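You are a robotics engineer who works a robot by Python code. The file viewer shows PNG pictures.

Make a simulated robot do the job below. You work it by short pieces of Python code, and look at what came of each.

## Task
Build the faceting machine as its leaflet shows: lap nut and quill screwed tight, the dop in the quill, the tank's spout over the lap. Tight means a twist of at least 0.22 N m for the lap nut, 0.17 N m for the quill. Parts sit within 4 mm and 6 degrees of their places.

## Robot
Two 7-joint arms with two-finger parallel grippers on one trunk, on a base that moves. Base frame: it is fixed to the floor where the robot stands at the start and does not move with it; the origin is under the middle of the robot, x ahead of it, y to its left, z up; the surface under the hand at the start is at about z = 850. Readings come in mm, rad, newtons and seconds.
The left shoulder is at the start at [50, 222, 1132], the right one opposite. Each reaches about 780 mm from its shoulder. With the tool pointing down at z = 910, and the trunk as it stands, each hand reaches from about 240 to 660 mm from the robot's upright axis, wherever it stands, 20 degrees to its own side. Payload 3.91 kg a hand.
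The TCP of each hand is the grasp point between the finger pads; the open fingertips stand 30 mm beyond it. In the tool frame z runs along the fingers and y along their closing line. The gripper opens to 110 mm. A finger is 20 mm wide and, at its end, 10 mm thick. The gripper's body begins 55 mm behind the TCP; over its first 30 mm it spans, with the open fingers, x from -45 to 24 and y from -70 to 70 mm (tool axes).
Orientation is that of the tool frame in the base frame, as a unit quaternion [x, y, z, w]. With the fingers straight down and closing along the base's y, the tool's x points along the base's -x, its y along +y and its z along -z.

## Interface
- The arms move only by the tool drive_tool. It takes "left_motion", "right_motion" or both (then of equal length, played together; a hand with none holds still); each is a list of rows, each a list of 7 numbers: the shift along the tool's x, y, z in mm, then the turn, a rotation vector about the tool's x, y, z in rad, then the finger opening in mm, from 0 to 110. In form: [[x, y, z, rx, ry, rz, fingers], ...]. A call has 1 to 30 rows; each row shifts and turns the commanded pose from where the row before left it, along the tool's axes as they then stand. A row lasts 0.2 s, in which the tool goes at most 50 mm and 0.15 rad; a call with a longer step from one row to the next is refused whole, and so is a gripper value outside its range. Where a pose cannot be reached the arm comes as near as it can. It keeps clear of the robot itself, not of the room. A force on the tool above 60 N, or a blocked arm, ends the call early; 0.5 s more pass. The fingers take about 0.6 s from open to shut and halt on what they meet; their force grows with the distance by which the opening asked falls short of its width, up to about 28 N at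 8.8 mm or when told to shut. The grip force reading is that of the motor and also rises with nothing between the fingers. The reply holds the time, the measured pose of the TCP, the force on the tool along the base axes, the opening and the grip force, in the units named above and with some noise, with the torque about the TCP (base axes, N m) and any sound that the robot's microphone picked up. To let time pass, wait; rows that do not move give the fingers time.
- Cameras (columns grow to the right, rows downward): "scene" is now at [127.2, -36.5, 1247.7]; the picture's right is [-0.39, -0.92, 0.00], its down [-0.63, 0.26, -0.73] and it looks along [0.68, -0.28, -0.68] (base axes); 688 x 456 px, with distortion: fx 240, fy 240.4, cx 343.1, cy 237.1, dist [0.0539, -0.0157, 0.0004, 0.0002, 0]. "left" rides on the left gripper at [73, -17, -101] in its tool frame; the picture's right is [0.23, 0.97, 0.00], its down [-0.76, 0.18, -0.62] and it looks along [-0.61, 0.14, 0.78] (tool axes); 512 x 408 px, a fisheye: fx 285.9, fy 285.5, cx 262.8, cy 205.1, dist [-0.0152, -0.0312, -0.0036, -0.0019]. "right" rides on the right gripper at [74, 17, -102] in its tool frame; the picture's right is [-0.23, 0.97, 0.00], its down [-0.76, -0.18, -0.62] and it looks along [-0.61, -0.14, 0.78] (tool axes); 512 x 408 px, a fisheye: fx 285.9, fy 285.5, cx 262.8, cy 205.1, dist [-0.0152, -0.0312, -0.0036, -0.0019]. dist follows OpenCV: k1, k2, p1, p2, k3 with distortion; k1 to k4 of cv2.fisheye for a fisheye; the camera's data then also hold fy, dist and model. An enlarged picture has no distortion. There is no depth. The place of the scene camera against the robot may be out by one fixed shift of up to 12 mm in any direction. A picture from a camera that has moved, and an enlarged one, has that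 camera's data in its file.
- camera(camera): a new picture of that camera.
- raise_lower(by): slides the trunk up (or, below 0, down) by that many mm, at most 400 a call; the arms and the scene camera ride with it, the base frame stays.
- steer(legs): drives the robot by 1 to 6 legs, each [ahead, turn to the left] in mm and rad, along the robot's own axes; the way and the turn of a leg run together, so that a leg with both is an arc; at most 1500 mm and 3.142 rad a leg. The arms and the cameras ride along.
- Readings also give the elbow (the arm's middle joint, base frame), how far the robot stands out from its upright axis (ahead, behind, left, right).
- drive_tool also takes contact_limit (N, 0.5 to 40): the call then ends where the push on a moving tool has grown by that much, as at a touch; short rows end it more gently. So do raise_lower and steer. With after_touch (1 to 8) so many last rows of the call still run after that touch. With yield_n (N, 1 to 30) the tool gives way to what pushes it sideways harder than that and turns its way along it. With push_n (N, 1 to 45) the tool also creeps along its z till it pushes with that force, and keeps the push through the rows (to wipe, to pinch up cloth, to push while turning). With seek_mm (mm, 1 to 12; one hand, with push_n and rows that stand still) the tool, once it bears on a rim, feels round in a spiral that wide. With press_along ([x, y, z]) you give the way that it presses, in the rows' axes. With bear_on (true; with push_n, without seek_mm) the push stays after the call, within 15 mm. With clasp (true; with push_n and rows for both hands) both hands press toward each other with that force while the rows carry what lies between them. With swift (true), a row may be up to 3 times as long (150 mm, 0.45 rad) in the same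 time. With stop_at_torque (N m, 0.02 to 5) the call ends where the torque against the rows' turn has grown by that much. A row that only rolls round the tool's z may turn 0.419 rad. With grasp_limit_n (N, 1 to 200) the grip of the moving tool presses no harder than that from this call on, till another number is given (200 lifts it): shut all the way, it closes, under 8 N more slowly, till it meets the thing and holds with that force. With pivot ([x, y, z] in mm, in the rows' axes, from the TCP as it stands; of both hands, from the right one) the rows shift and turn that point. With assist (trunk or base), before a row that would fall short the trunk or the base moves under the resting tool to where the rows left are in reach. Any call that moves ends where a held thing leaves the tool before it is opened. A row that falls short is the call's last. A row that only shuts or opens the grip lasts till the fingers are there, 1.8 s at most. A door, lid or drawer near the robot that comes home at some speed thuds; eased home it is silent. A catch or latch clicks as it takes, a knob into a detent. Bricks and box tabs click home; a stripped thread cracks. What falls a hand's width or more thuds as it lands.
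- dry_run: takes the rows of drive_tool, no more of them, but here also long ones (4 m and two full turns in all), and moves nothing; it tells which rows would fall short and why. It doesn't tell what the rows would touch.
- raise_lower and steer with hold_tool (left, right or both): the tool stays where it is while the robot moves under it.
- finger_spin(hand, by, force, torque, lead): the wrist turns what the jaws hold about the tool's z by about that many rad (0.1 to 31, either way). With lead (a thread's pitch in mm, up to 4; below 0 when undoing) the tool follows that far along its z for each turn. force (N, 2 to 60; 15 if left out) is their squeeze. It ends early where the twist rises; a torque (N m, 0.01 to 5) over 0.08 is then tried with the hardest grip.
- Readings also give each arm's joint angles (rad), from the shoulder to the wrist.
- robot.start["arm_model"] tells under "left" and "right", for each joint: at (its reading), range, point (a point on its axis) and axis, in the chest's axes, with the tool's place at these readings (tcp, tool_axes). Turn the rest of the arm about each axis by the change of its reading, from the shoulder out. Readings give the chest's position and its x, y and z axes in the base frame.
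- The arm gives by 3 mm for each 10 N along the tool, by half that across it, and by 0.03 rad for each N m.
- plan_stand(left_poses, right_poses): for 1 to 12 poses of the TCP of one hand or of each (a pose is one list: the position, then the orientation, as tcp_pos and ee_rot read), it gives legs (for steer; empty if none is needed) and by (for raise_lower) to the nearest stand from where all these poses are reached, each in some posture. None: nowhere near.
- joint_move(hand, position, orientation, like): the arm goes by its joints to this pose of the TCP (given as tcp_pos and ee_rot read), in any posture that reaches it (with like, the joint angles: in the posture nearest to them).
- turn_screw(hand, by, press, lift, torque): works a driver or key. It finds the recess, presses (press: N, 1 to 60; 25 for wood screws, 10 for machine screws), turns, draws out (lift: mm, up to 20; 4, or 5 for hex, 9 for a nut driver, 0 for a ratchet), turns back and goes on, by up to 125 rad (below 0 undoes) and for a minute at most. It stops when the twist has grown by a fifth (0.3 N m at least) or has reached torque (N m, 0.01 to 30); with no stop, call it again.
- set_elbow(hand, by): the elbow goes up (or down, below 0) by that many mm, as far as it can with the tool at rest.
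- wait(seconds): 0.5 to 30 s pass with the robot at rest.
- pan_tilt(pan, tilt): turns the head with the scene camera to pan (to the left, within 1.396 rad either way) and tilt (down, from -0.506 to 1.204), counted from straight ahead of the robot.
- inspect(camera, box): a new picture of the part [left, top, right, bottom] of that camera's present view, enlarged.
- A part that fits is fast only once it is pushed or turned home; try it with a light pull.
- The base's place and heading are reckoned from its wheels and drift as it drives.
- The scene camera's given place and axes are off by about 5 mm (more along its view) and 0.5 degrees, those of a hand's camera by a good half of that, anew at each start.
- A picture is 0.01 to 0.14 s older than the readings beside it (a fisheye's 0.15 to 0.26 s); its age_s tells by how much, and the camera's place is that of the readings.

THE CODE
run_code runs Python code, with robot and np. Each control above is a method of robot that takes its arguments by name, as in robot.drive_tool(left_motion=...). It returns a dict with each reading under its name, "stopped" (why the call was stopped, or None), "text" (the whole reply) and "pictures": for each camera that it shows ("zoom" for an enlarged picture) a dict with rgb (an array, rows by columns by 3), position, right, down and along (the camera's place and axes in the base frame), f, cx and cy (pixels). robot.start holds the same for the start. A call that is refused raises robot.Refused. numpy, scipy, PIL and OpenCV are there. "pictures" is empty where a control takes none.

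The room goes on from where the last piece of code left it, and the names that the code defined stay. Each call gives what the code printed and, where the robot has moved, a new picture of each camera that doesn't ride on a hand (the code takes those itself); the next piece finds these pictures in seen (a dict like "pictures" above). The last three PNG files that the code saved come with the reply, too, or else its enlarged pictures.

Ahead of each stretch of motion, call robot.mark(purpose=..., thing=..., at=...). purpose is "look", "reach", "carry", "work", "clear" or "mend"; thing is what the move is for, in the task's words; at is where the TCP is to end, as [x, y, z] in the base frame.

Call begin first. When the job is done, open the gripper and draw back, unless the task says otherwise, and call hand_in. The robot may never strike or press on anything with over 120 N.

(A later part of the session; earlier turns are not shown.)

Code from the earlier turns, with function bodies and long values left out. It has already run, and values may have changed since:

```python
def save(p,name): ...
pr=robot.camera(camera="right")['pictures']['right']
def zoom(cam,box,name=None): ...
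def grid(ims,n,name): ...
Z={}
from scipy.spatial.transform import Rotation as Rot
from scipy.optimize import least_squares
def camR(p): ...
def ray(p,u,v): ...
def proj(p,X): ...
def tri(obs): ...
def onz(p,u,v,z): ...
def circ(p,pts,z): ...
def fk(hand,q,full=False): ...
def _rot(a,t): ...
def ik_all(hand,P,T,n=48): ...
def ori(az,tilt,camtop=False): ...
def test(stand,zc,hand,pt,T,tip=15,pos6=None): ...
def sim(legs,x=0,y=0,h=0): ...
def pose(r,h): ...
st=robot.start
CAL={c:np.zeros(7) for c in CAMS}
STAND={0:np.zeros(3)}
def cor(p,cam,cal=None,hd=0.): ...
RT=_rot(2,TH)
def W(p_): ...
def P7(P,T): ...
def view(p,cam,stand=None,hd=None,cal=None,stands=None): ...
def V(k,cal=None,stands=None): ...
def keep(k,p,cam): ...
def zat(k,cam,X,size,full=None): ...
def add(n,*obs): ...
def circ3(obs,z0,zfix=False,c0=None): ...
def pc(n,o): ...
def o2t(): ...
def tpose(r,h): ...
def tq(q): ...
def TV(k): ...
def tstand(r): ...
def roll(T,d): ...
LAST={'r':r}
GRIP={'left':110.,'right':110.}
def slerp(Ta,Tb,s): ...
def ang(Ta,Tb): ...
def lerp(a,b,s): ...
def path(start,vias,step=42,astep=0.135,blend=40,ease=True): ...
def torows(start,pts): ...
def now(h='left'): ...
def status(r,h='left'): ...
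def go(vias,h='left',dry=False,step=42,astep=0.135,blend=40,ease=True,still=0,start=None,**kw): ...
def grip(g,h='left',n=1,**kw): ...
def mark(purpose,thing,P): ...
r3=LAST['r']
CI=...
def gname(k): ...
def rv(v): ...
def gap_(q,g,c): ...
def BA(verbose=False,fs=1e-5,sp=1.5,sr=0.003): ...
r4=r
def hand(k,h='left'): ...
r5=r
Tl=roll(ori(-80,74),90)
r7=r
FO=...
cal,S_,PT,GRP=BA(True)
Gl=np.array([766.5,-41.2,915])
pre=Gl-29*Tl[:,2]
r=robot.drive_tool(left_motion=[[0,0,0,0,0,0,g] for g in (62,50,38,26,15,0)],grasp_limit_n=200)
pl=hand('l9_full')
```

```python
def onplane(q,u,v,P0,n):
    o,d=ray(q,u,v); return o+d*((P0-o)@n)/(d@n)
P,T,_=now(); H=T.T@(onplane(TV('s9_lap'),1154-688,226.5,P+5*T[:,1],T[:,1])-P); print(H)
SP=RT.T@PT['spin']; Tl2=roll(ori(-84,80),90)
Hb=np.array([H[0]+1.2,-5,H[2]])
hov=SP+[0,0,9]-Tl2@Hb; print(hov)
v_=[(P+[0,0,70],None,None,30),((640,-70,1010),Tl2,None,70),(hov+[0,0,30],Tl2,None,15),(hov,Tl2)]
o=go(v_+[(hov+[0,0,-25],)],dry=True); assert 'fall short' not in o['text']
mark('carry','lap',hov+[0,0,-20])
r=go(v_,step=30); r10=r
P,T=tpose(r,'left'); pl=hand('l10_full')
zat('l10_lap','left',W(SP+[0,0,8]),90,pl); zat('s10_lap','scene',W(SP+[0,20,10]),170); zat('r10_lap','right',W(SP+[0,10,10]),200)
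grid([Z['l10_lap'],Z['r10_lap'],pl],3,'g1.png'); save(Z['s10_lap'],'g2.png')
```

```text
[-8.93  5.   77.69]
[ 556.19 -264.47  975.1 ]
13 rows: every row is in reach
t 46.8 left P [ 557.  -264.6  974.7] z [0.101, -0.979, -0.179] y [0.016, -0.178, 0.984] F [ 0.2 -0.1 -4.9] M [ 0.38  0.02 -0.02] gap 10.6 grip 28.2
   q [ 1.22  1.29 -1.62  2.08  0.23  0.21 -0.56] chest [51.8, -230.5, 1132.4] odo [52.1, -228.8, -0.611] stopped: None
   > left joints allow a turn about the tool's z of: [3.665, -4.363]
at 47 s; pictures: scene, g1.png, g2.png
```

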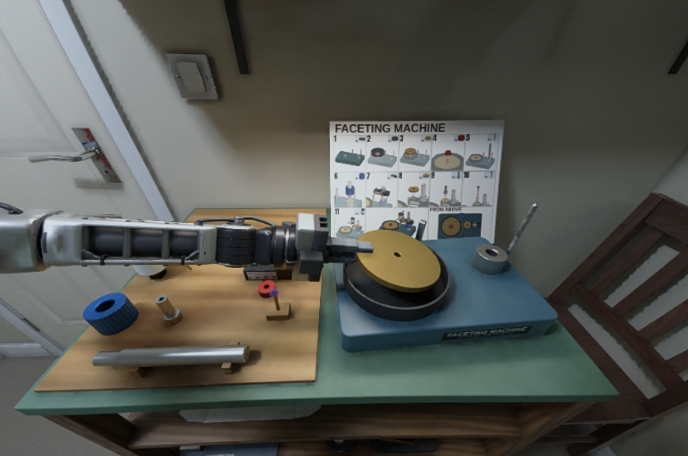

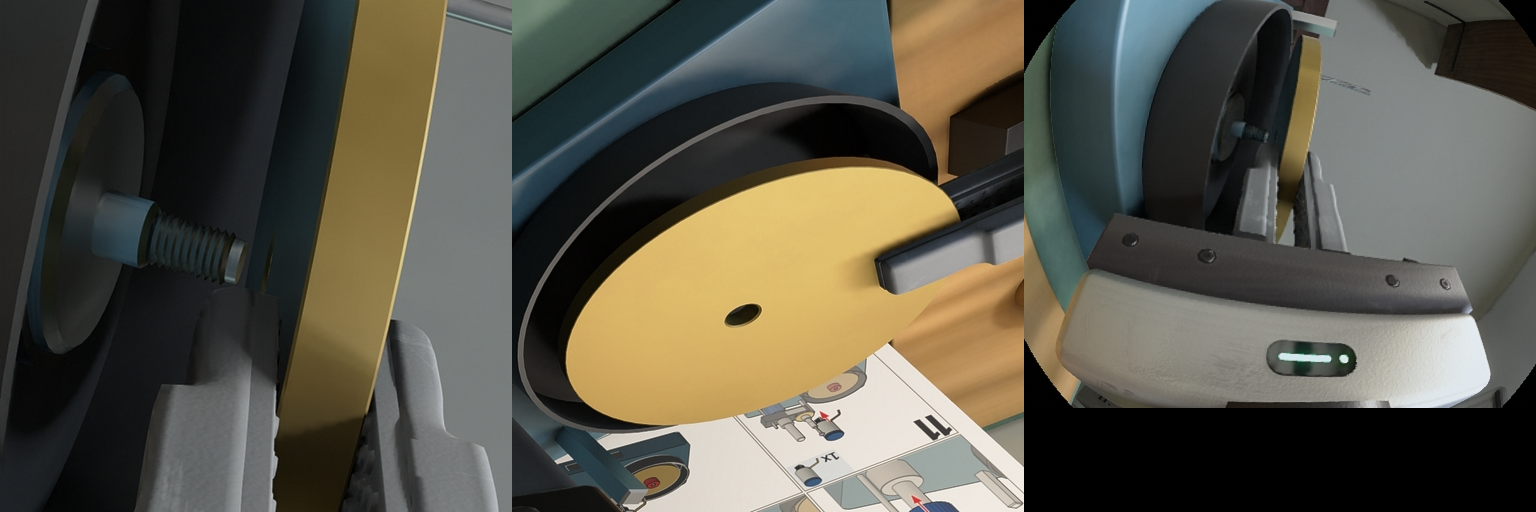

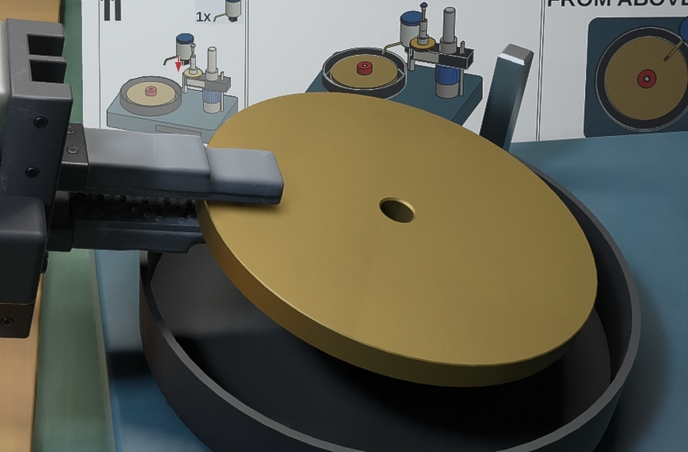

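```python
ht,e=tri([(TV('s10_lap'),397.5,210),(TV('r10_lap'),742.7-512,314.7)]); print('hole top',ht,e,T.T@(ht-P))
sp,e=tri([(TV('s5_pan'),343.5,221),(TV('r5_pan'),743-512,285)]); print('stud',sp,e)
print('post now',tri([(TV('s10_lap'),519,50),(TV('r10_lap'),636-512,500)]),'before',tri([(TV('s3_spin'),1112-688,59),(TV('r3_spin'),196,437)]))
def circ5(obs,c0,n0,R0):
    cams={k:TV(k) for k in obs}
    def res(x):
        n=rv([x[3],x[4],0])@n0
        return [np.linalg.norm(onplane(cams[k],u,v,x[:3],n)-x[:3])-x[5] for k in obs for u,v in obs[k]]
    s=least_squares(res,np.r_[c0,0,0,R0]); return s.x[:3],rv([s.x[3],s.x[4],0])@n0,2*s.x[5],np.std(s.fun)
c=circ5({'s10_lap':[(198,188),(315,92),(597,278),(460,365)],'r10_lap':[(566-512,360),(860-512,167),(959-512,218),(662-512,425)]},ht,T[:,1],76); print(c,c[1].round(3).tolist())
hb=ht-10*c[1]; print('hole bottom',hb,'mid',ht-5*c[1])
print('hand cam: stud',proj(TV('l10_lap'),sp),'hole',proj(TV('l10_lap'),hb), 'px/mm',Z['l10_lap']['f']/np.linalg.norm(TV('l10_lap')['position']-sp))
print(pc('rim',circ3({'s10_lap':[(140,287),(640,320),(262,450),(575,445)],'r10_lap':[(518-512,355),(820-512,96),(938-512,165),(625-512,433)]},940)))
```

```text
hole top [ 555.2  -341.75  965.88] [0.13 0.13] [-9.73  5.06 76.88]
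stud [ 555.29 -340.02  949.21] [0.36 0.36]
post now (array([ 647.89, -412.52,  976.18]), array([0.67, 0.67])) before (array([ 646.74, -412.35,  975.83]), array([0.7, 0.7]))
(array([ 556.39, -341.33,  965.06]), array([ 0.02, -0.17,  0.98]), np.float64(151.4468434604884), np.float64(0.1891793683606658)) [0.017, -0.173, 0.985]
hole bottom [ 555.03 -340.02  956.04] mid [ 555.12 -340.88  960.96]
hand cam: stud [[229.01 273.78]] hole [[263.76 285.28]] px/mm 5.194926286959276
rim [ 554.43 -338.8   937.47] dia 192.2 rms 2.55
(array([ 490.98, -425.58,  937.47]), np.float64(192.15889755051046), np.float64(2.5545226749022376))
at 47 s; pictures: none, as the robot has not moved
```

```python
P,T,_=now(); Hm=T.T@(ht-5*T[:,1]-P); m0=P+T@Hm
def lp(g,dz,dv=0.6):
    Tg=Rot.from_rotvec(T[:,0]*np.radians(g-10.3)).as_matrix()@T
    return (m0+[0,dv,dz]-Tg@Hm,Tg)
a=lp(10.3,-10,0.3); b=lp(13.5,-18.3,0.7); print(a[0],b[0],b[1][:,2])
r=go([a+(None,2),b],step=3,astep=0.03,contact_limit=3.5)
pl=hand('l11_full'); zat('l11_lap','left',W(SP+[0,0,0]),90,pl); zat('s11_lap','scene',W(SP+[0,40,0]),150)
grid([Z['l11_lap'],Z['s11_lap'],pl,zat('r11_lap','right',W(SP+[0,10,0]),200)],2,'g1.png')
```

```text
[ 557.01 -264.31  964.7 ] [ 557.09 -264.79  960.6 ] [ 0.1  -0.97 -0.23]
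t 48.9 left P [ 557.8 -265.6  959.4] z [0.101, -0.967, -0.233] y [0.025, -0.232, 0.972] F [ 0.5  0.9 -4.9] M [ 0.38  0.01 -0.04] gap 10.6 grip 28.1
   q [ 1.28  1.27 -1.71  2.07  0.16  0.18 -0.5 ] chest [51.7, -230.5, 1132.4] odo [52.0, -228.8, -0.611] stopped: None
   > left joints allow a turn about the tool's z of: [3.665, -4.363]
at 49 s; pictures: scene, g1.png
```

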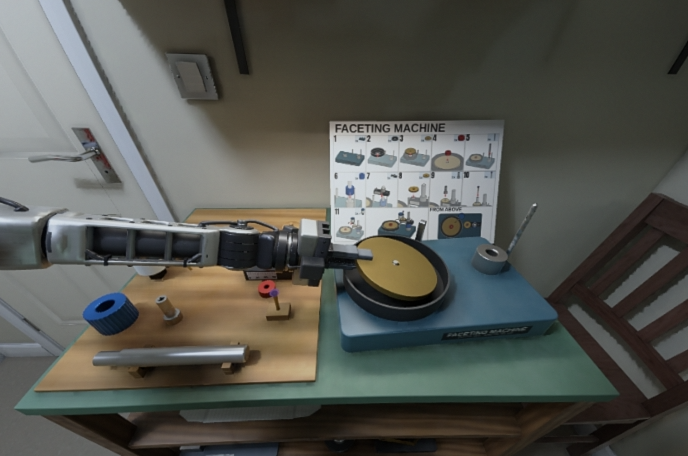

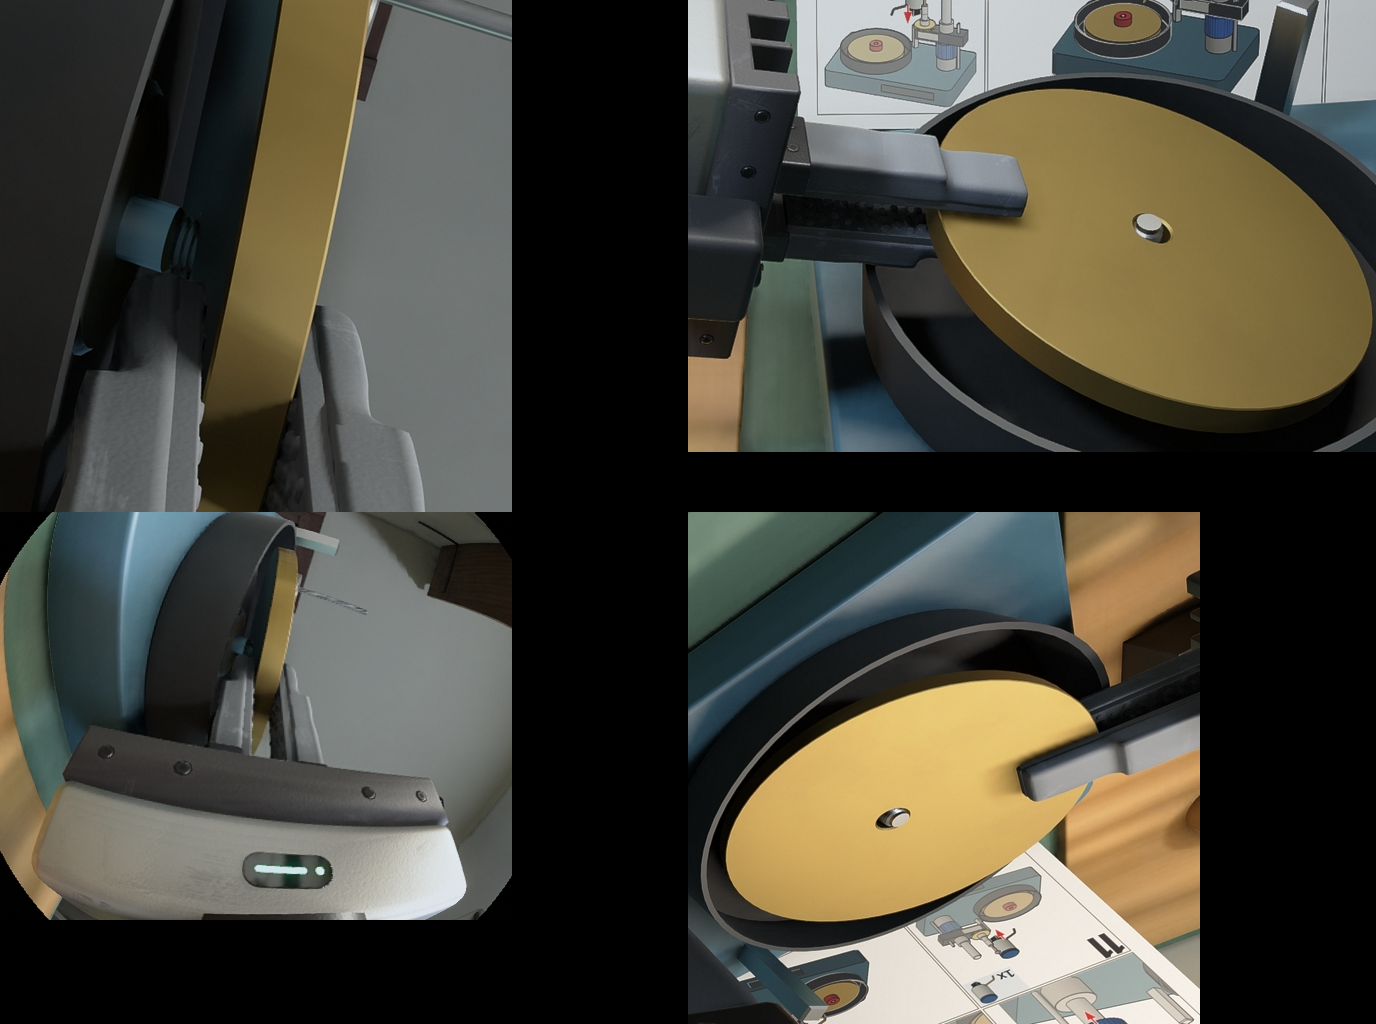

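```python
P,T,_=now(); mark('clear','lap',P+[-5,52,18])
r=robot.drive_tool(left_motion=[[0,2.2,0,0,0,0,10.6],[0,2.5,0,0,0,0,15],[0,0.3,0,0,0,0,19.5]]); LAST['r']=r; GRIP['left']=19.5; status(r)
P,T,_=now(); e=-T[:,2]*[1,1,0]; e/=np.linalg.norm(e)
r=go([(P+e*32+[0,0,1],None,None,3),(P+e*50+[0,0,12],)],step=5,contact_limit=15)
zat('s12_lap','scene',W(SP+[0,0,-10]),130)
grid([Z['s12_lap'],zat('r12_lap','right',W(SP+[0,0,-10]),200)],2,'g1.png')
```

```text
t 49.5 left P [ 556.  -266.   964.8] z [0.102, -0.966, -0.236] y [0.027, -0.234, 0.972] F [-0.6  1.3 -3. ] M [ 0.14 -0.01 -0.03] gap 19.6 grip 1.7
   q [ 1.33  1.27 -1.75  2.08  0.15  0.18 -0.46] chest [51.7, -230.2, 1132.4] odo [52.1, -228.8, -0.611] stopped: None
   > left joints allow a turn about the tool's z of: [3.665, -4.363]
t 53.1 left P [ 551.3 -217.   976. ] z [0.1, -0.967, -0.233] y [0.026, -0.232, 0.972] F [-0.4 -0.4  0.5] M [ 0.03 -0.   -0.01] gap 19.1 grip 0.1
   q [ 1.4   1.45 -1.8   2.13  0.03  0.3  -0.36] chest [51.5, -230.3, 1132.4] odo [52.0, -228.8, -0.611] stopped: None
   > left joints allow a turn about the tool's z of: [3.665, -3.665]
at 53 s; pictures: scene, g1.png
```

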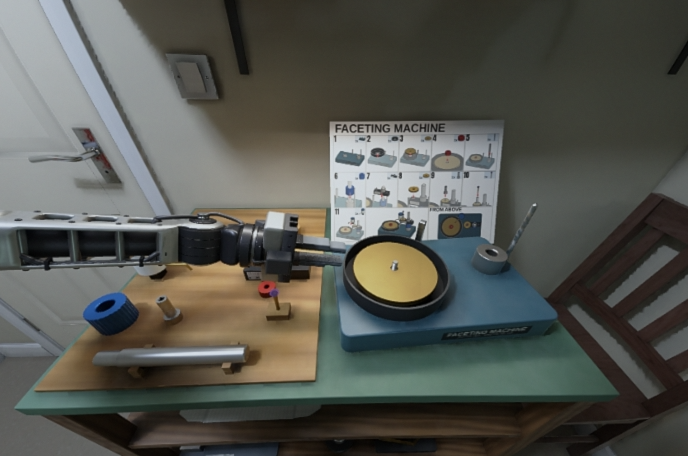

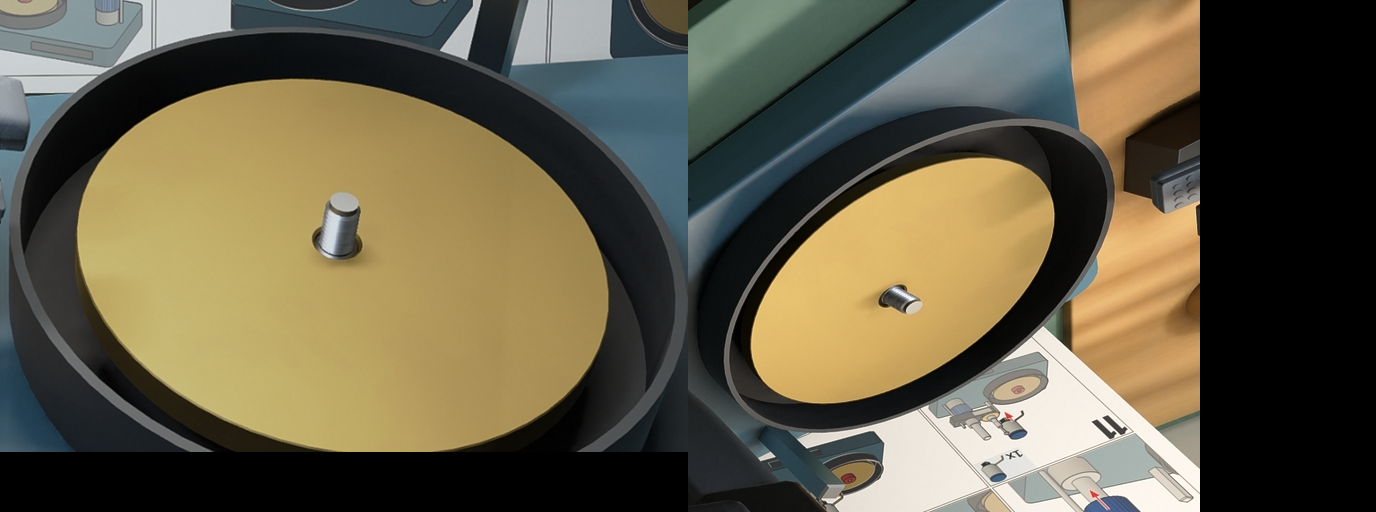

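```python
c=circ5({'s12_lap':[(76,236),(295,78),(609,295),(300,443)],'r12_lap':[(750-688,340),(990-688,157),(1055-688,215),(822-688,404)]},SP+[0,0,-17],np.array([0,0,1.]),76); print(c,c[1].round(3).tolist())
sp2,e=tri([(TV('s12_lap'),343.5,202),(TV('r12_lap'),914-688,307)]); print('stud',sp2,e)
assert abs(sp2[2]-c[0][2]-18)<3
P,T,_=now(); N=RT.T@PT['nut']; Tn=ori(180,0)
v_=[(P+[0,40,45],slerp(T,Tn,.3),30,30),((N[0],N[1],1000),Tn,48,30),((N[0],N[1],925),Tn,48)]
o=go(v_+[((N[0],N[1],889),)],dry=True); assert 'fall short' not in o['text']
mark('reach','lap nut',(N[0],N[1],889.5))
r=go(v_); r13=r
pl=hand('l13_full'); zat('l13_nut','left',W(N),70,pl); zat('s13_nut','scene',W(N+[0,0,15]),90)
grid([pl,Z['l13_nut'],Z['s13_nut']],3,'g1.png')
```

```text
(array([ 555.45, -340.15,  933.35]), array([0., 0., 1.]), np.float64(151.58835093871292), np.float64(0.26457446588336847)) [0.005, 0.0, 1.0]
stud [ 554.82 -339.85  949.27] [0.18 0.18]
15 rows: every row is in reach
t 56.3 left P [568.3 -91.8 925.8] z [0.004, -0.004, -1.0] y [-0.0, -1.0, 0.004] F [ 0.1 -0.8 -0.6] M [ 0.04 -0.   -0.01] gap 46.3 grip 0.2
   q [ 1.99  1.23 -2.11  2.04 -1.52  1.37  1.22] chest [50.4, -230.6, 1130.9] odo [52.0, -228.8, -0.611] stopped: None
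   > left joints allow a turn about the tool's z of: [4.189, -1.745]
at 56 s; pictures: scene
```

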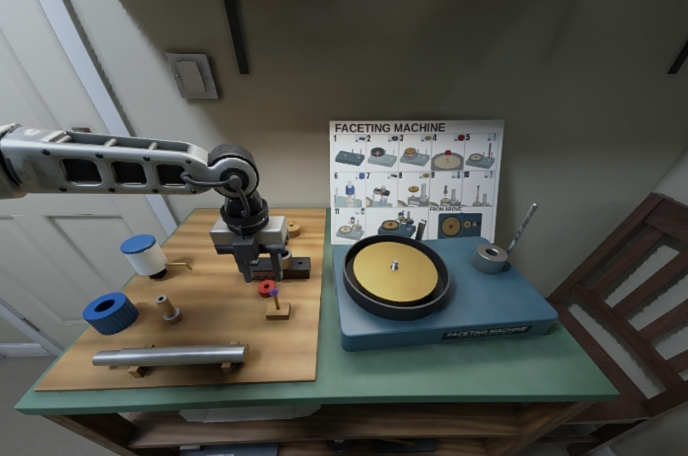

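```python
grid([pl,Z['l13_nut']],2,'g1.png'); save(Z['s13_nut'],'g2.png'); print(proj(V('l13_nut'),PT['nut']),proj(V('s13_nut'),PT['nut']))
```

```text
[[258.69 273.69]] [[367.23 279.5 ]]
at 56 s; pictures: g1.png, g2.png
```

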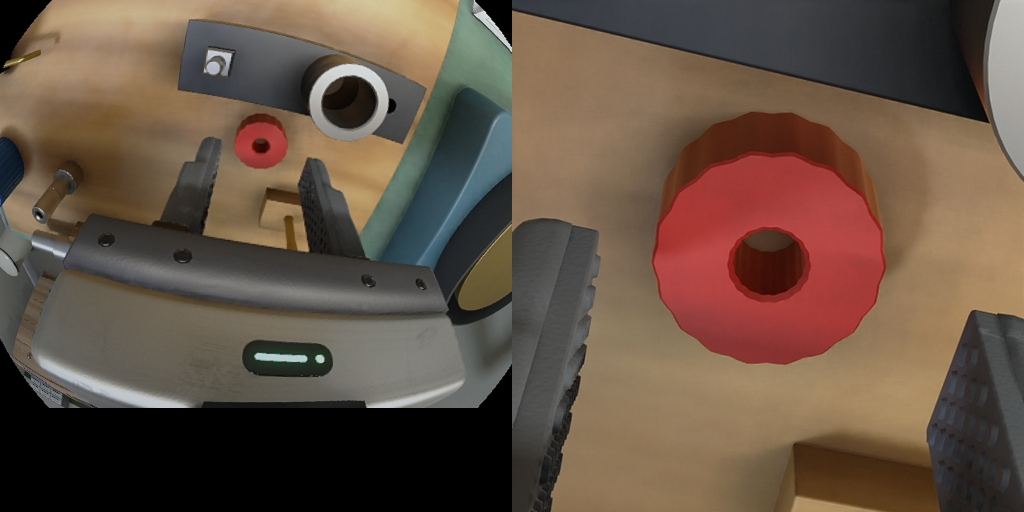

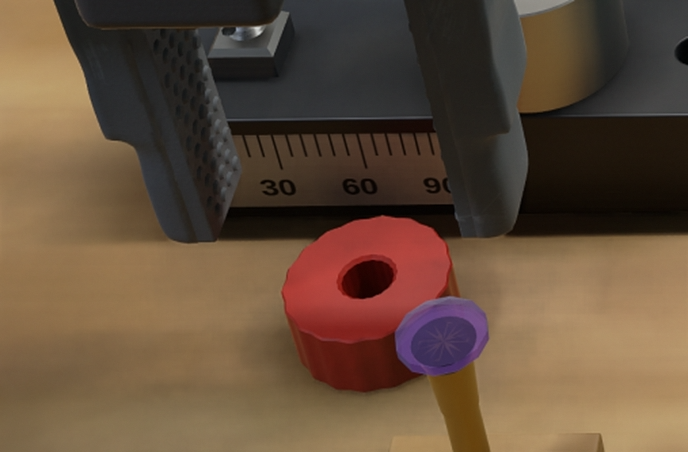

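```python
zat('l13_head','left',W((620,-100,890)),175,pl); zat('l13_quill','left',W((511,60,890)),100,pl); grid([Z['l13_head'],Z['l13_quill']],2,'g1.png')
for n in ('bush','stud','hc1','hc2','hc3','hc4'): print(n,proj(V('l13_head'),PT[n]))
print(proj(V('l13_quill'),PT['quill']))
```

```text
bush [[267.68 313.13]]
stud [[113.04 269.35]]
hc1 [[330.67 353.56]]
hc2 [[378.73 276.77]]
hc3 [[ 72.9  294.04]]
hc4 [[ 75.44 191.11]]
[[266.39 317.27]]
at 56 s; pictures: g1.png
```

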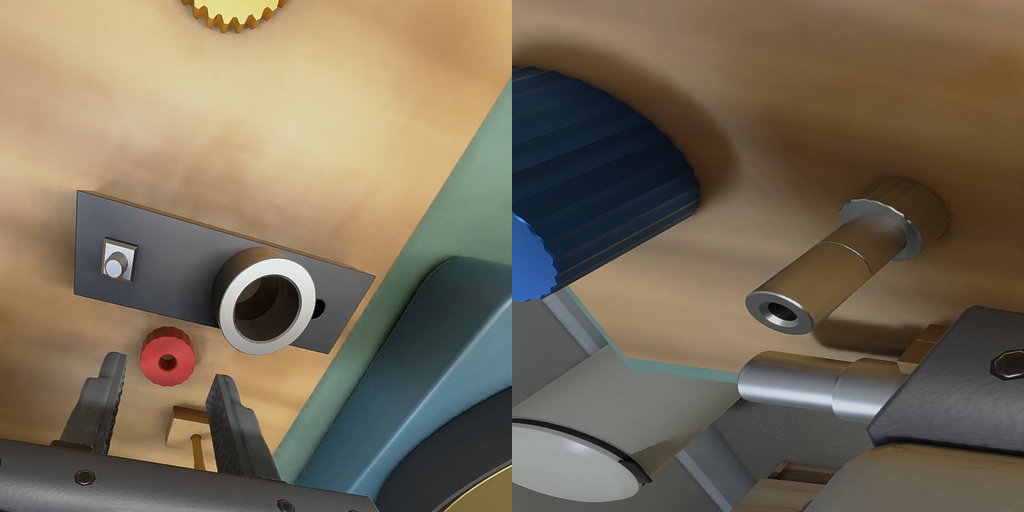

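```python
add('nut',('l13_nut',769-512,264.5),('s13_nut',367,276)); add('stud',('l13_head',114,269)); add('hc1',('l13_head',328,354)); add('hc2',('l13_head',376,276)); add('hc3',('l13_head',73.5,294)); add('hc4',('l13_head',77,190)); add('quill',('l13_quill',779-512,313))
add('spin',('l10_lap',240,262),('s12_lap',343.5,202),('r12_lap',914-688,307)); add('dophole',('l13_head',196,438))
FO+=[('l13_nut',598-512,231,'left',r13,1,-1),('l13_nut',972-512,310,'left',r13,1,1),('s13_nut',217,241,'left',r13,-1,-1),('s13_nut',459,237,'left',r13,-1,1)]
import io,contextlib
def refit():
    global PT,GRP
    b=io.StringIO()
    with contextlib.redirect_stdout(b): cal,S_,PT,GRP=BA(True)
    CAL.update(cal); STAND.update(S_); print('\n'.join(l for l in b.getvalue().split('\n') if not l.startswith(('   s','   r'))))
refit()
P,T,_=now(); n_=onz(TV('l13_nut'),769-512,264.5,PT['nut'][2]); print(P,n_, TV('l13_nut')['position'])
```

```text
cost 208.2 566 fg [-0.05  0.92 -0.07 -0.07  0.  ] shift [6.43 1.5  1.3 ] {0: (array([0., 0.]), np.float64(0.0)), 1: (array([5.67, 6.11]), np.float64(0.15))}
scene [2.42 4.03 7.87] [ 0.37  0.44 -0.06] 0.0 sd [1.15 1.18 1.2 ] [0.08 0.08 0.09]
left [ 0.43  0.38 -9.23] [0.33 0.09 0.11] -0.0 sd [0.28 0.44 0.53] [0.12 0.09 0.07]
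right [-0.27 -2.21 -5.54] [-0.26 -0.16 -0.18] 0.0 sd [0.37 0.48 0.58] [0.13 0.11 0.08]
   l [ 0.06  1.28 -0.21] [ 0.14  0.02 -0.05]
   l10 [-0.88  0.57 -1.93] [ 0.09 -0.02 -0.05]
   l13 [-0.28 -0.11  0.73] [-0.03 -0.02  0.1 ]
   l2 [-0.18 -0.5   1.36] [-0.04 -0.07  0.02]
   l3 [-0.03  0.47  0.11] [-0.04  0.07 -0.03]
   l4 [ 0.13  0.1  -0.21] [-0.06 -0.   -0.  ]
   l5 [ 1.   -1.16  0.04] [-0.09 -0.01 -0.03]
   l7 [-1.52 -0.24  0.57] [-0.09 -0.13 -0.04]
   big ('s1_head', 'hc3') [2.6 0.1]
   big ('l_f2', 'f') [-0.9 -3. ]
   big ('l3_f2', 'f') [ 2.3 -3. ]
   big ('l13_nut', 'f') [-0.7  7.4]
   big ('l13_nut', 'f') [0.1 6.8]
   big ('s13_nut', 'f') [-2.7 -0.5]
   big ('s7_lap', 'laptop') [0.3 1.6 0.2 2.8]
nut [568.6  -91.83 872.94]
bush [ 619.4  -120.76  914.95]
hhole [ 619.75 -154.7   887.37]
stud [619.8  -58.67 908.92]
dophole [ 514.9  -125.41  872.92]
quill [510.42  59.77 914.28]
collar [509.52 154.44 902.57]
tank [619.24 148.58 949.01]
spin [ 556.15 -340.48  948.25]
sock [ 585.89 -532.68  941.94]
rod [ 591.2  -568.72 1044.02]
hc1 [ 600.23 -174.27  886.99]
hc2 [ 639.37 -174.68  886.93]
hc3 [600.5  -38.83 887.41]
hc4 [639.59 -38.82 887.37]
hb1 [ 600.24 -174.55  857.62]
hb3 [600.36 -38.96 857.71]
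spout [620.69  77.41 872.49]
leafBL [ 720.63 -218.83  855.  ]
postfoot [ 649.65 -404.93  905.2 ]
posttop [ 651.07 -413.44  973.38]
lap [ 769.88 -112.82  892.64]
ring [785.91  97.38 868.76] 59.013593174628845
ring5 [ 557.06 -342.03  942.55] 58.69503421264555
ring4 [785.37  97.02 868.94] 58.482639567143
laptop [ 769.43 -113.15  892.46] 151.48841249208587

[568.01 -91.83 925.8 ] [569.26 -91.48 872.94] [ 646.41  -73.61 1032.97]
at 56 s; pictures: none, as the robot has not moved
```

```python
for k,r_ in (('l_f1',st),('l3_f1',r3),('l4_ring',r4),('l5_ring',r5),('l7_far',r7),('l10_lap',r10),('l13_full',r13),('l13_nut',r13),('l13_head',r13)):
    P_,T_=pose(r_,'left'); print(k,T_.T@(Z[k]['position']-P_),np.degrees(Rot.from_matrix(T_.T@camR(Z[k])).as_rotvec()))
```

```text
l_f1 [  72.17  -16.41 -101.9 ] [-32.46 -25.96  73.88]
l3_f1 [  71.94  -17.29 -101.75] [-32.54 -25.9   73.82]
l4_ring [  71.54  -17.38 -101.38] [-32.45 -25.63  73.69]
l5_ring [  72.73  -16.06 -103.32] [-32.5  -25.78  73.94]
l7_far [  73.17  -16.99 -101.3 ] [-32.64 -25.89  73.57]
l10_lap [  73.63  -16.43 -101.44] [-32.56 -25.79  73.89]
l13_full [ 73.45 -17.01 -99.45] [-32.52 -25.86  73.86]
l13_nut [ 73.45 -17.01 -99.45] [-32.52 -25.86  73.86]
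l13_head [ 73.45 -17.01 -99.45] [-32.52 -25.86  73.86]
at 56 s; pictures: none, as the robot has not moved
```

```python
MT={'left':(np.array([72.8,-17,-101.3]),Rot.from_rotvec(np.radians([-32.52,-25.83,73.81])).as_matrix())}
P_,T_=pose(st,'right'); print(T_.T@(pr['position']-P_)); MT['right']=(np.array([74,17,-102.]),T_.T@camR(pr))
def fromcam(p,h,r_):
    T=camR(p)@MT[h][1].T; P=np.array(p['position'])-T@MT[h][0]; q=dict(r_); q[h+'_tcp_pos']=P; q[h+'_ee_rot']=Rot.from_matrix(T).as_quat(); return q
FO0=list(FO)
def fixFO():
    for i,(k,u,v,h,r_,sx,sy) in enumerate(FO):
        g=h[0]+gname(k)[1:]; kk=[x for x in Z if gname(x)==g][0]; FO[i]=(k,u,v,h,fromcam(Z[kk],h,r_),sx,sy)
fixFO(); refit()
def now(h='left'):
    p=robot.camera(camera=h)['pictures'][h]; P,T=tpose(fromcam(p,h,LAST['r']),h); return (P,T,GRIP[h])
P,T,_=now(); n_=onz(TV('l13_nut'),769-512,264.5,PT['nut'][2]); print(P,n_,T[:,2].round(4).tolist())
```

```text
[  72.7   17.1 -102.5]
cost 117.5 566 fg [-0.24  0.83  0.04  0.09  0.  ] shift [7.41 1.19 1.47] {0: (array([0., 0.]), np.float64(0.0)), 1: (array([6.26, 6.66]), np.float64(0.16))}
scene [2.17 3.93 7.66] [ 0.34  0.4  -0.08] 0.0 sd [1.15 1.18 1.2 ] [0.08 0.08 0.09]
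left [ 0.17  0.81 -8.87] [0.3  0.14 0.07] -0.0 sd [0.28 0.44 0.53] [0.12 0.09 0.07]
right [ 0.05 -0.91 -4.78] [-0.22 -0.13 -0.2 ] 0.0 sd [0.37 0.48 0.58] [0.13 0.11 0.08]
   l [-0.11  1.17 -0.36] [ 0.14  0.01 -0.05]
   l10 [-0.1   0.28 -1.78] [ 0.08 -0.03 -0.01]
   l13 [ 0.47 -0.12  1.21] [-0.05 -0.03  0.11]
   l2 [-0.18 -0.39  1.43] [-0.03 -0.02  0.  ]
   l3 [-0.58  0.22 -0.29] [-0.06  0.07 -0.02]
   l4 [ 0.07 -0.03 -0.23] [-0.06  0.01 -0.01]
   l5 [ 0.73 -1.39  0.  ] [-0.06 -0.02 -0.05]
   l7 [-1.15 -0.35  0.75] [-0.08 -0.18  0.01]
   big ('s1_head', 'hc3') [2.5 0.1]
   big ('s7_lap', 'laptop') [0.3 1.7 0.3 2.7]
nut [569.19 -91.33 873.31]
bush [ 620.02 -120.18  915.29]
hhole [ 620.39 -154.09  887.71]
stud [620.39 -58.1  909.26]
dophole [ 515.58 -124.88  873.33]
quill [510.93  60.15 914.77]
collar [509.89 154.69 903.15]
tank [619.43 148.89 949.54]
spin [ 557.03 -339.82  948.51]
sock [ 586.86 -531.86  942.17]
rod [ 592.12 -567.75 1044.26]
hc1 [ 600.91 -173.67  887.33]
hc2 [ 640.06 -174.05  887.24]
hc3 [601.06 -38.29 887.8 ]
hc4 [640.16 -38.24 887.72]
hb1 [ 600.91 -173.92  857.97]
hb3 [600.91 -38.42 858.11]
spout [621.06  77.85 872.98]
leafBL [ 721.44 -218.18  855.18]
postfoot [ 650.51 -404.14  905.43]
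posttop [ 651.9  -412.65  973.61]
lap [ 770.39 -112.12  892.91]
ring [786.12  97.96 869.16] 58.83536782485673
ring5 [ 557.84 -341.41  942.95] 58.568897540393365
ring4 [786.24  97.99 868.99] 58.47613502762912
laptop [ 769.98 -112.42  892.7 ] 151.34378104289615

[569.12 -91.07 923.97] [569.26 -90.78 873.31] [0.0041, -0.0036, -1.0]
at 56 s; pictures: none, as the robot has not moved
```

```python
def camtool(k,h='left'): return tpose(fromcam(Z[k],h,LAST['r']),h)
def now(h='left'):
    p=robot.camera(camera=h)['pictures'][h]; P,T=tpose(fromcam(p,h,LAST['r']),h); P2,T2=tpose(LAST['r'],h); return ((P+P2)/2,slerp(T,T2,.5),GRIP[h])
P,T,_=now()
r=go([(P+[0.1,0.3,-35],Tn)],step=18)
r=grip(0)
pl=hand('l14_full'); P,T,_=now(); zat('l14_nut','left',W(P+[0,0,-20]),70,pl)
assert 30<r['left_finger_gap']<39
SP=RT.T@PT['spin']; Tn2=ori(215,0)
v_=[(P+[0,0,105],None,None,30),((SP[0],SP[1],1005),Tn2,None,15),((SP[0],SP[1],SP[2]+32.2+5),Tn2)]
o=go(v_+[((SP[0],SP[1],960),)],dry=True); assert 'fall short' not in o['text']
mark('carry','lap nut',(SP[0],SP[1],975))
r=go(v_,step=36); r15=r
pl=hand('l15_full'); zat('l15_nut','left',W(SP+[0,0,10]),70,pl); zat('s15_nut','scene',W(SP+[0,0,10]),70); zat('r15_nut','right',W(SP+[0,0,10]),80)
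grid([Z['l14_nut'],Z['l15_nut'],Z['r15_nut']],3,'g1.png'); save(Z['s15_nut'],'g2.png'); print(now()[0])
```

```text
t 57.5 left P [568.5 -91.2 889.5] z [-0.004, 0.002, -1.0] y [0.002, -1.0, -0.002] F [-0.2  0.4 -0.2] M [ 0.03 -0.05  0.  ] gap 46.3 grip 0.1
   q [ 1.9   1.2  -2.14  2.02 -1.58  1.29  1.23] chest [50.4, -230.4, 1130.9] odo [52.1, -228.8, -0.611] stopped: None
   > left joints allow a turn about the tool's z of: [4.189, -1.745]
t 58.3 left P [568.5 -91.2 889.4] z [-0.004, 0.002, -1.0] y [0.002, -1.0, -0.002] F [-0.3  0.5  0.5] M [-0.02 -0.01 -0.02] gap 32.7 grip 28.0
   q [ 1.9   1.2  -2.14  2.02 -1.58  1.29  1.23] chest [50.5, -230.5, 1130.9] odo [52.1, -228.8, -0.611] stopped: None
   > left joints allow a turn about the tool's z of: [4.189, -1.745]
12 rows: every row is in reach
t 61.3 left P [ 555.9 -340.3  987.8] z [-0.001, 0.002, -1.0] y [0.571, -0.821, -0.002] F [-0.2 -0.2  0.4] M [0.01 0.   0.02] gap 32.7 grip 27.9
   q [ 1.94  0.39 -1.94  1.54 -1.22  1.38  2.1 ] chest [50.9, -230.8, 1132.5] odo [52.1, -228.8, -0.611] stopped: None
   > left joints allow a turn about the tool's z of: [5.061, -1.222]
[ 555.84 -340.31  987.58]
at 61 s; pictures: scene, g1.png, g2.png
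```

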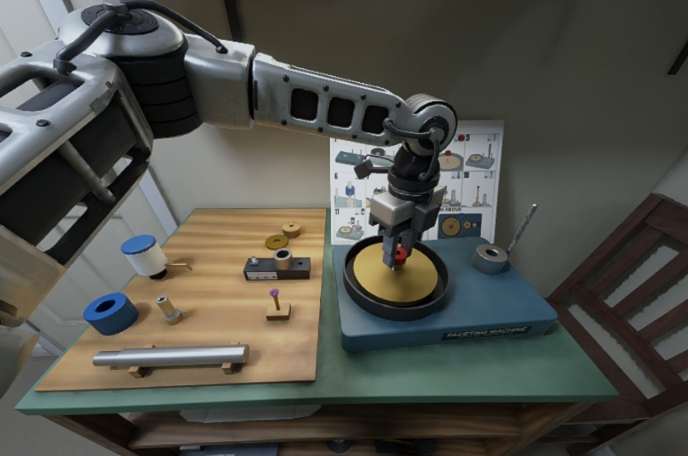

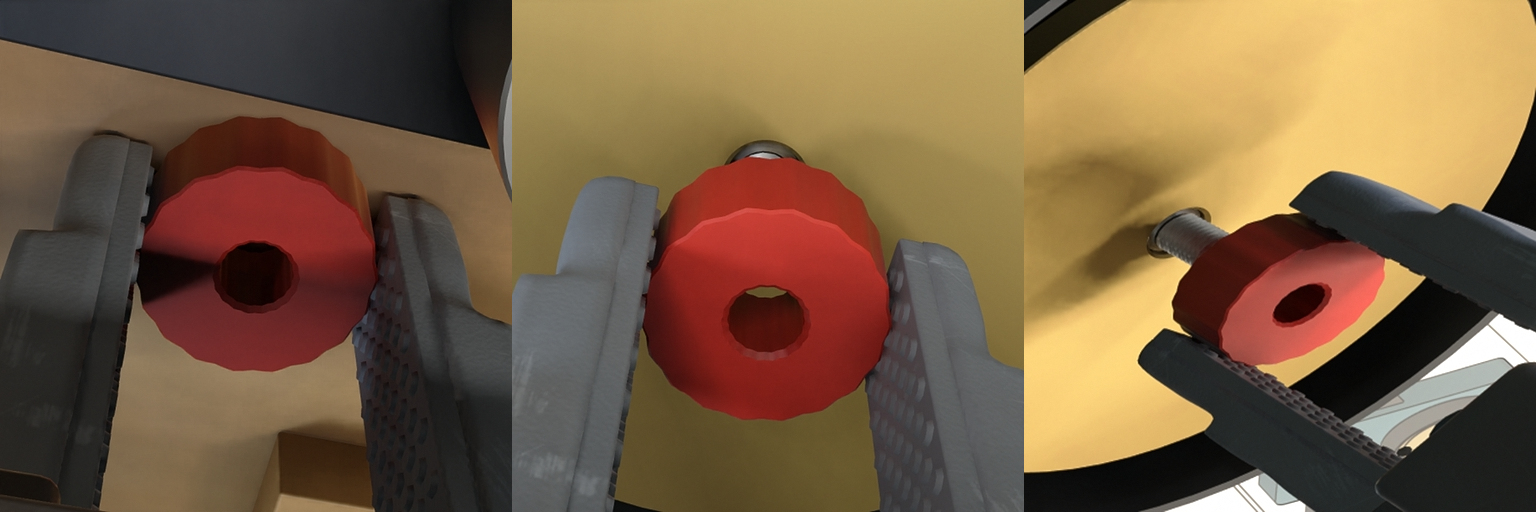

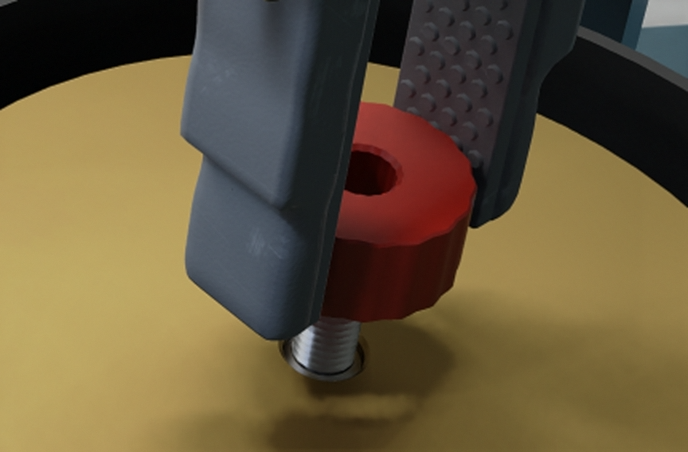

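```python
def offset(obs,X):
    """obs: (pic, part uv, target uv[, target pic]) ; returns horizontal move that puts the part's axis on the target's"""
    A=[];b=[]
    for o in obs:
        k,a,t=o[:3]; q=TV(k); p0,da=ray(q,*a)
        q2=dict(q)
        if len(o)>3: q2.update(f=Z[o[3]]['f'],cx=Z[o[3]]['cx'],cy=Z[o[3]]['cy'])
        _,dt=ray(q2,*t); D=np.linalg.norm((X-p0)[:2]); da=da[:2]/np.linalg.norm(da[:2]); dt=dt[:2]/np.linalg.norm(dt[:2]); n=np.array([-dt[1],dt[0]])
        A.append(n); b.append(-D*(da@n))
    A=np.array(A);b=np.array(b); x=np.linalg.lstsq(A,b,rcond=None)[0]; print('dirs',A.round(2).tolist(),'lat',b,'move',x,'res',A@x-b); return np.r_[x,0]
print([Z[k]['position'] for k in ('r3_spin','r5_pan','r10_lap','r12_lap','r15_nut')],[Z[k]['position'] for k in ('s3_spin','s5_pan','s10_lap','s12_lap','s15_nut')])
d=offset([('l15_nut',(766.5-512,322),(765-512,168)),('r15_nut',(1301.5-1024,305),(1179-1024,232)),('s15_nut',(363,170),(323,349))],SP)
d2=offset([('r15_nut',(1301.5-1024,305),(914-688,307),'r12_lap'),('s15_nut',(363,170),(343.5,202),'s12_lap')],SP)
print(tri([(TV('l15_nut'),766.5-512,322),(TV('r15_nut'),1301.5-1024,305),(TV('s15_nut'),363,170)]),tri([(TV('l15_nut'),765-512,168),(TV('r15_nut'),1179-1024,232),(TV('s15_nut'),323,349)]))
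Pc,Tc=camtool('l15_nut'); print('nut in tool',Tc.T@(onz(TV('l15_nut'),766.5-512,322,Pc[2]-16.5)-Pc))
```

```text
[array([ 108.6, -563.3, 1287.7]), array([ 108.8, -563.3, 1287.7]), array([ 109. , -563.4, 1287.6]), array([ 108.7, -563.3, 1287.6]), array([ 108.8, -563.1, 1287.7])] [array([ 180.4, -272.7, 1255.9]), array([ 180.5, -272.7, 1255.3]), array([ 180.8, -272.8, 1255.8]), array([ 180.4, -272.7, 1255.8]), array([ 180.5, -272.5, 1256.2])]
dirs [[0.74, -0.67], [-0.47, 0.88], [0.31, 0.95]] lat [-0.28  0.79  0.92] move [0.31 0.92] res [-0.1  -0.13  0.05]
dirs [[-0.47, 0.88], [0.31, 0.95]] lat [0.67 1.06] move [0.42 0.98] res [-0.  0.]
(array([ 556.56, -339.67,  972.78]), array([0.33, 1.5 , 1.54])) (array([ 558.27, -338.31,  931.73]), array([1.4 , 0.64, 1.74]))
nut in tool [ 0.18  0.07 16.5 ]
at 61 s; pictures: none, as the robot has not moved
```

```python
P,T,_=now()
r=go([(P+d+[0,0,-4],T,None,1.5),(P+d+[0,0,-20],T)],step=2,contact_limit=3); print(now()[0])
zat('s16_nut','scene',W(SP+[0,0,3]),70); zat('r16_nut','right',W(SP+[0,0,3]),80); grid([Z['s16_nut'],Z['r16_nut']],2,'g1.png')
```

```text
t 64.1 left P [ 556.  -340.1  971. ] z [-0.002, -0.001, -1.0] y [0.571, -0.821, -0.0] F [ 0.6 -0.1 -0.5] M [-0.    0.02  0.01] gap 32.7 grip 28.6
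   q [ 1.91  0.39 -1.95  1.55 -1.24  1.35  2.11] chest [50.9, -230.9, 1132.5] odo [52.0, -228.8, -0.611] stopped: stopped in row 12 (left hand): the force on the tool changed by as much as was asked; the commanded pose now lies on the row's line, as far along as the tool got
   > left joints allow a turn about the tool's z of: [5.061, -1.222]
   > stopped in row 12 (left hand): the force on the tool changed by as much as was asked; the commanded pose now lies on the row's line, as far along as the tool got
[ 555.85 -339.79  970.7 ]
at 64 s; pictures: scene, g1.png
```

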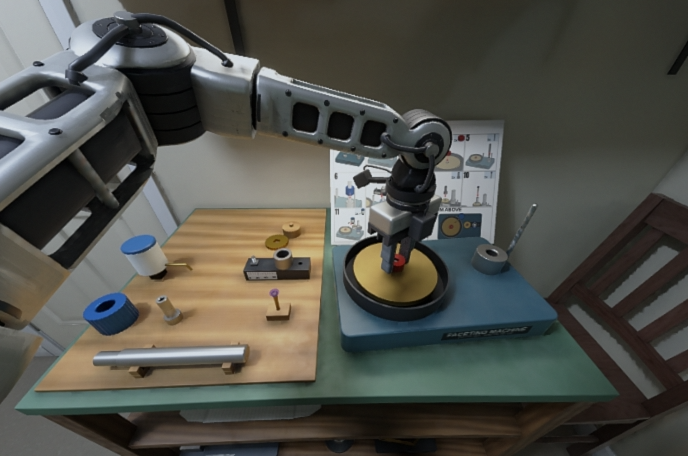

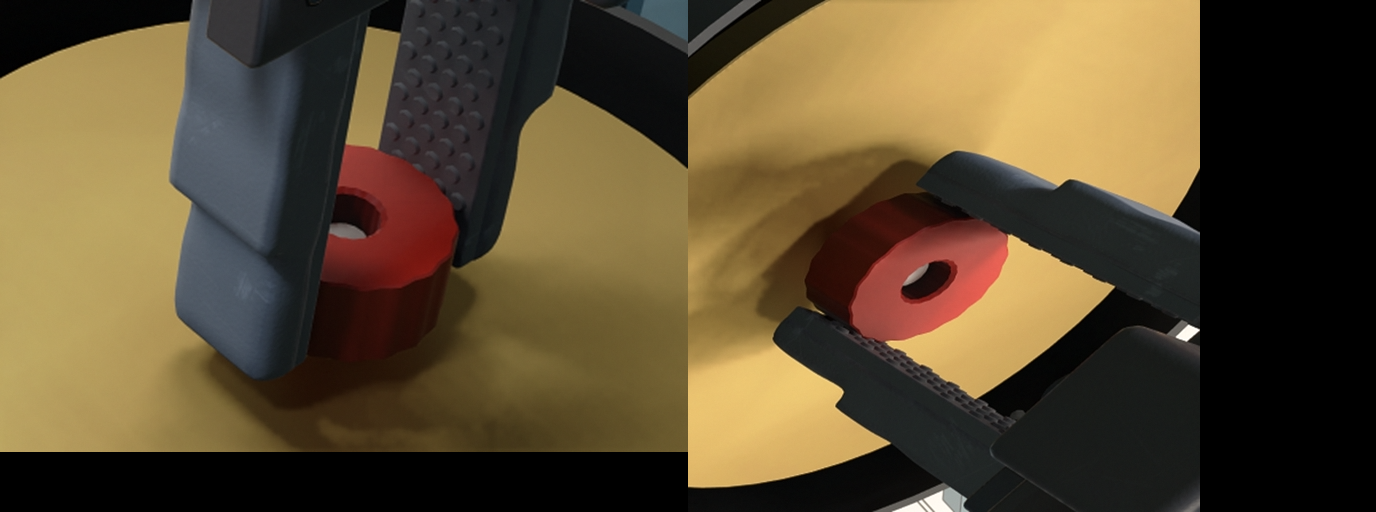

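```python
P0,T,_=now(); mark('work','lap nut',P0+[0,0,-7])
r=robot.drive_tool(left_motion=[[0,0,0,0,0,0.2,0]]+[[0,0,0,0,0,0.36,0]]*12+[[0,0,0,0,0,0.2,0]],push_n=3,stop_at_torque=0.18); LAST['r']=r; status(r); print(now()[0]-P0)
zat('s17_nut','scene',W(SP+[0,0,3]),70); zat('r17_nut','right',W(SP+[0,0,3]),80); grid([Z['s17_nut'],Z['r17_nut']],2,'g1.png')
```

```text
t 67.3 left P [ 557.3 -340.2  968.4] z [-0.002, -0.004, -1.0] y [0.824, 0.567, -0.003] F [ 1.1 -3.3  2.8] M [-0.06  0.03  0.04] gap 32.7 grip 27.8
   q [ 1.67  0.45 -1.62  1.55 -1.48  1.56 -2.56] chest [50.7, -231.2, 1132.5] odo [52.0, -228.9, -0.611] stopped: None
   > left joints allow a turn about the tool's z of: [0.349, -5.585]
[ 0.67 -0.29 -1.82]
at 67 s; pictures: scene, g1.png
```

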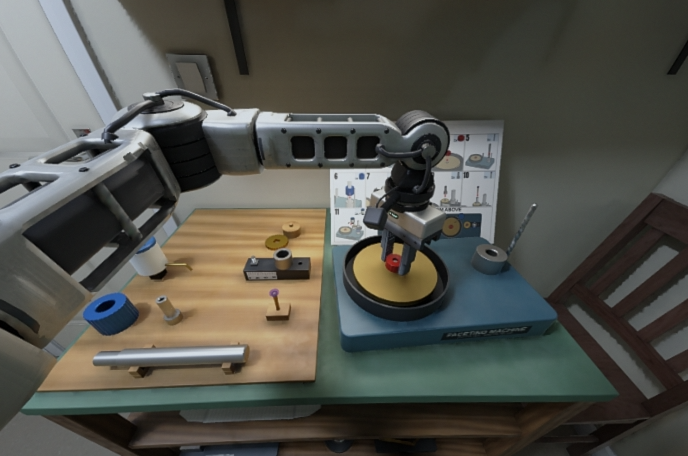

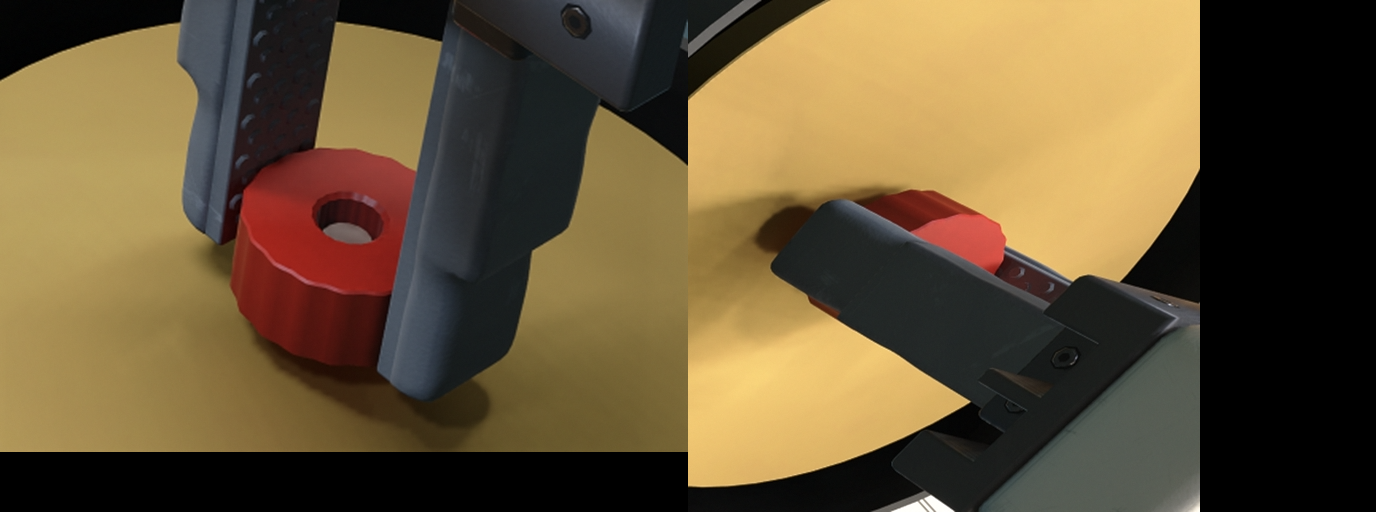

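```python
r=robot.finger_spin(hand='left',by=30,force=15,torque=0.3,lead=1.5); LAST['r']=r; GRIP['left']=r['left_finger_gap']; status(r); print(now()[0]-P0)
zat('s18_nut','scene',W(SP+[0,0,3]),70); zat('r18_nut','right',W(SP+[0,0,3]),80); grid([Z['s18_nut'],Z['r18_nut']],2,'g1.png')
```

```text
t 120.2 left P [ 556.2 -338.9  965.5] z [-0.002, 0.001, -1.0] y [-1.0, 0.009, 0.002] F [-0.9  0.3 -0.5] M [-0.01  0.03  0.  ] gap 51.1 grip 0.2
   q [ 1.49  0.43 -1.39  1.55 -1.65  1.72 -0.03] chest [50.8, -230.9, 1132.5] odo [52.0, -228.8, -0.611] stopped: the twist at the wrist rose to the torque asked for
   > fingers rolled: 20.455
   > strokes: 9
   > stopped: the twist at the wrist rose to the torque asked for
[ 0.49  1.22 -5.39]
at 120 s; pictures: scene, g1.png
```

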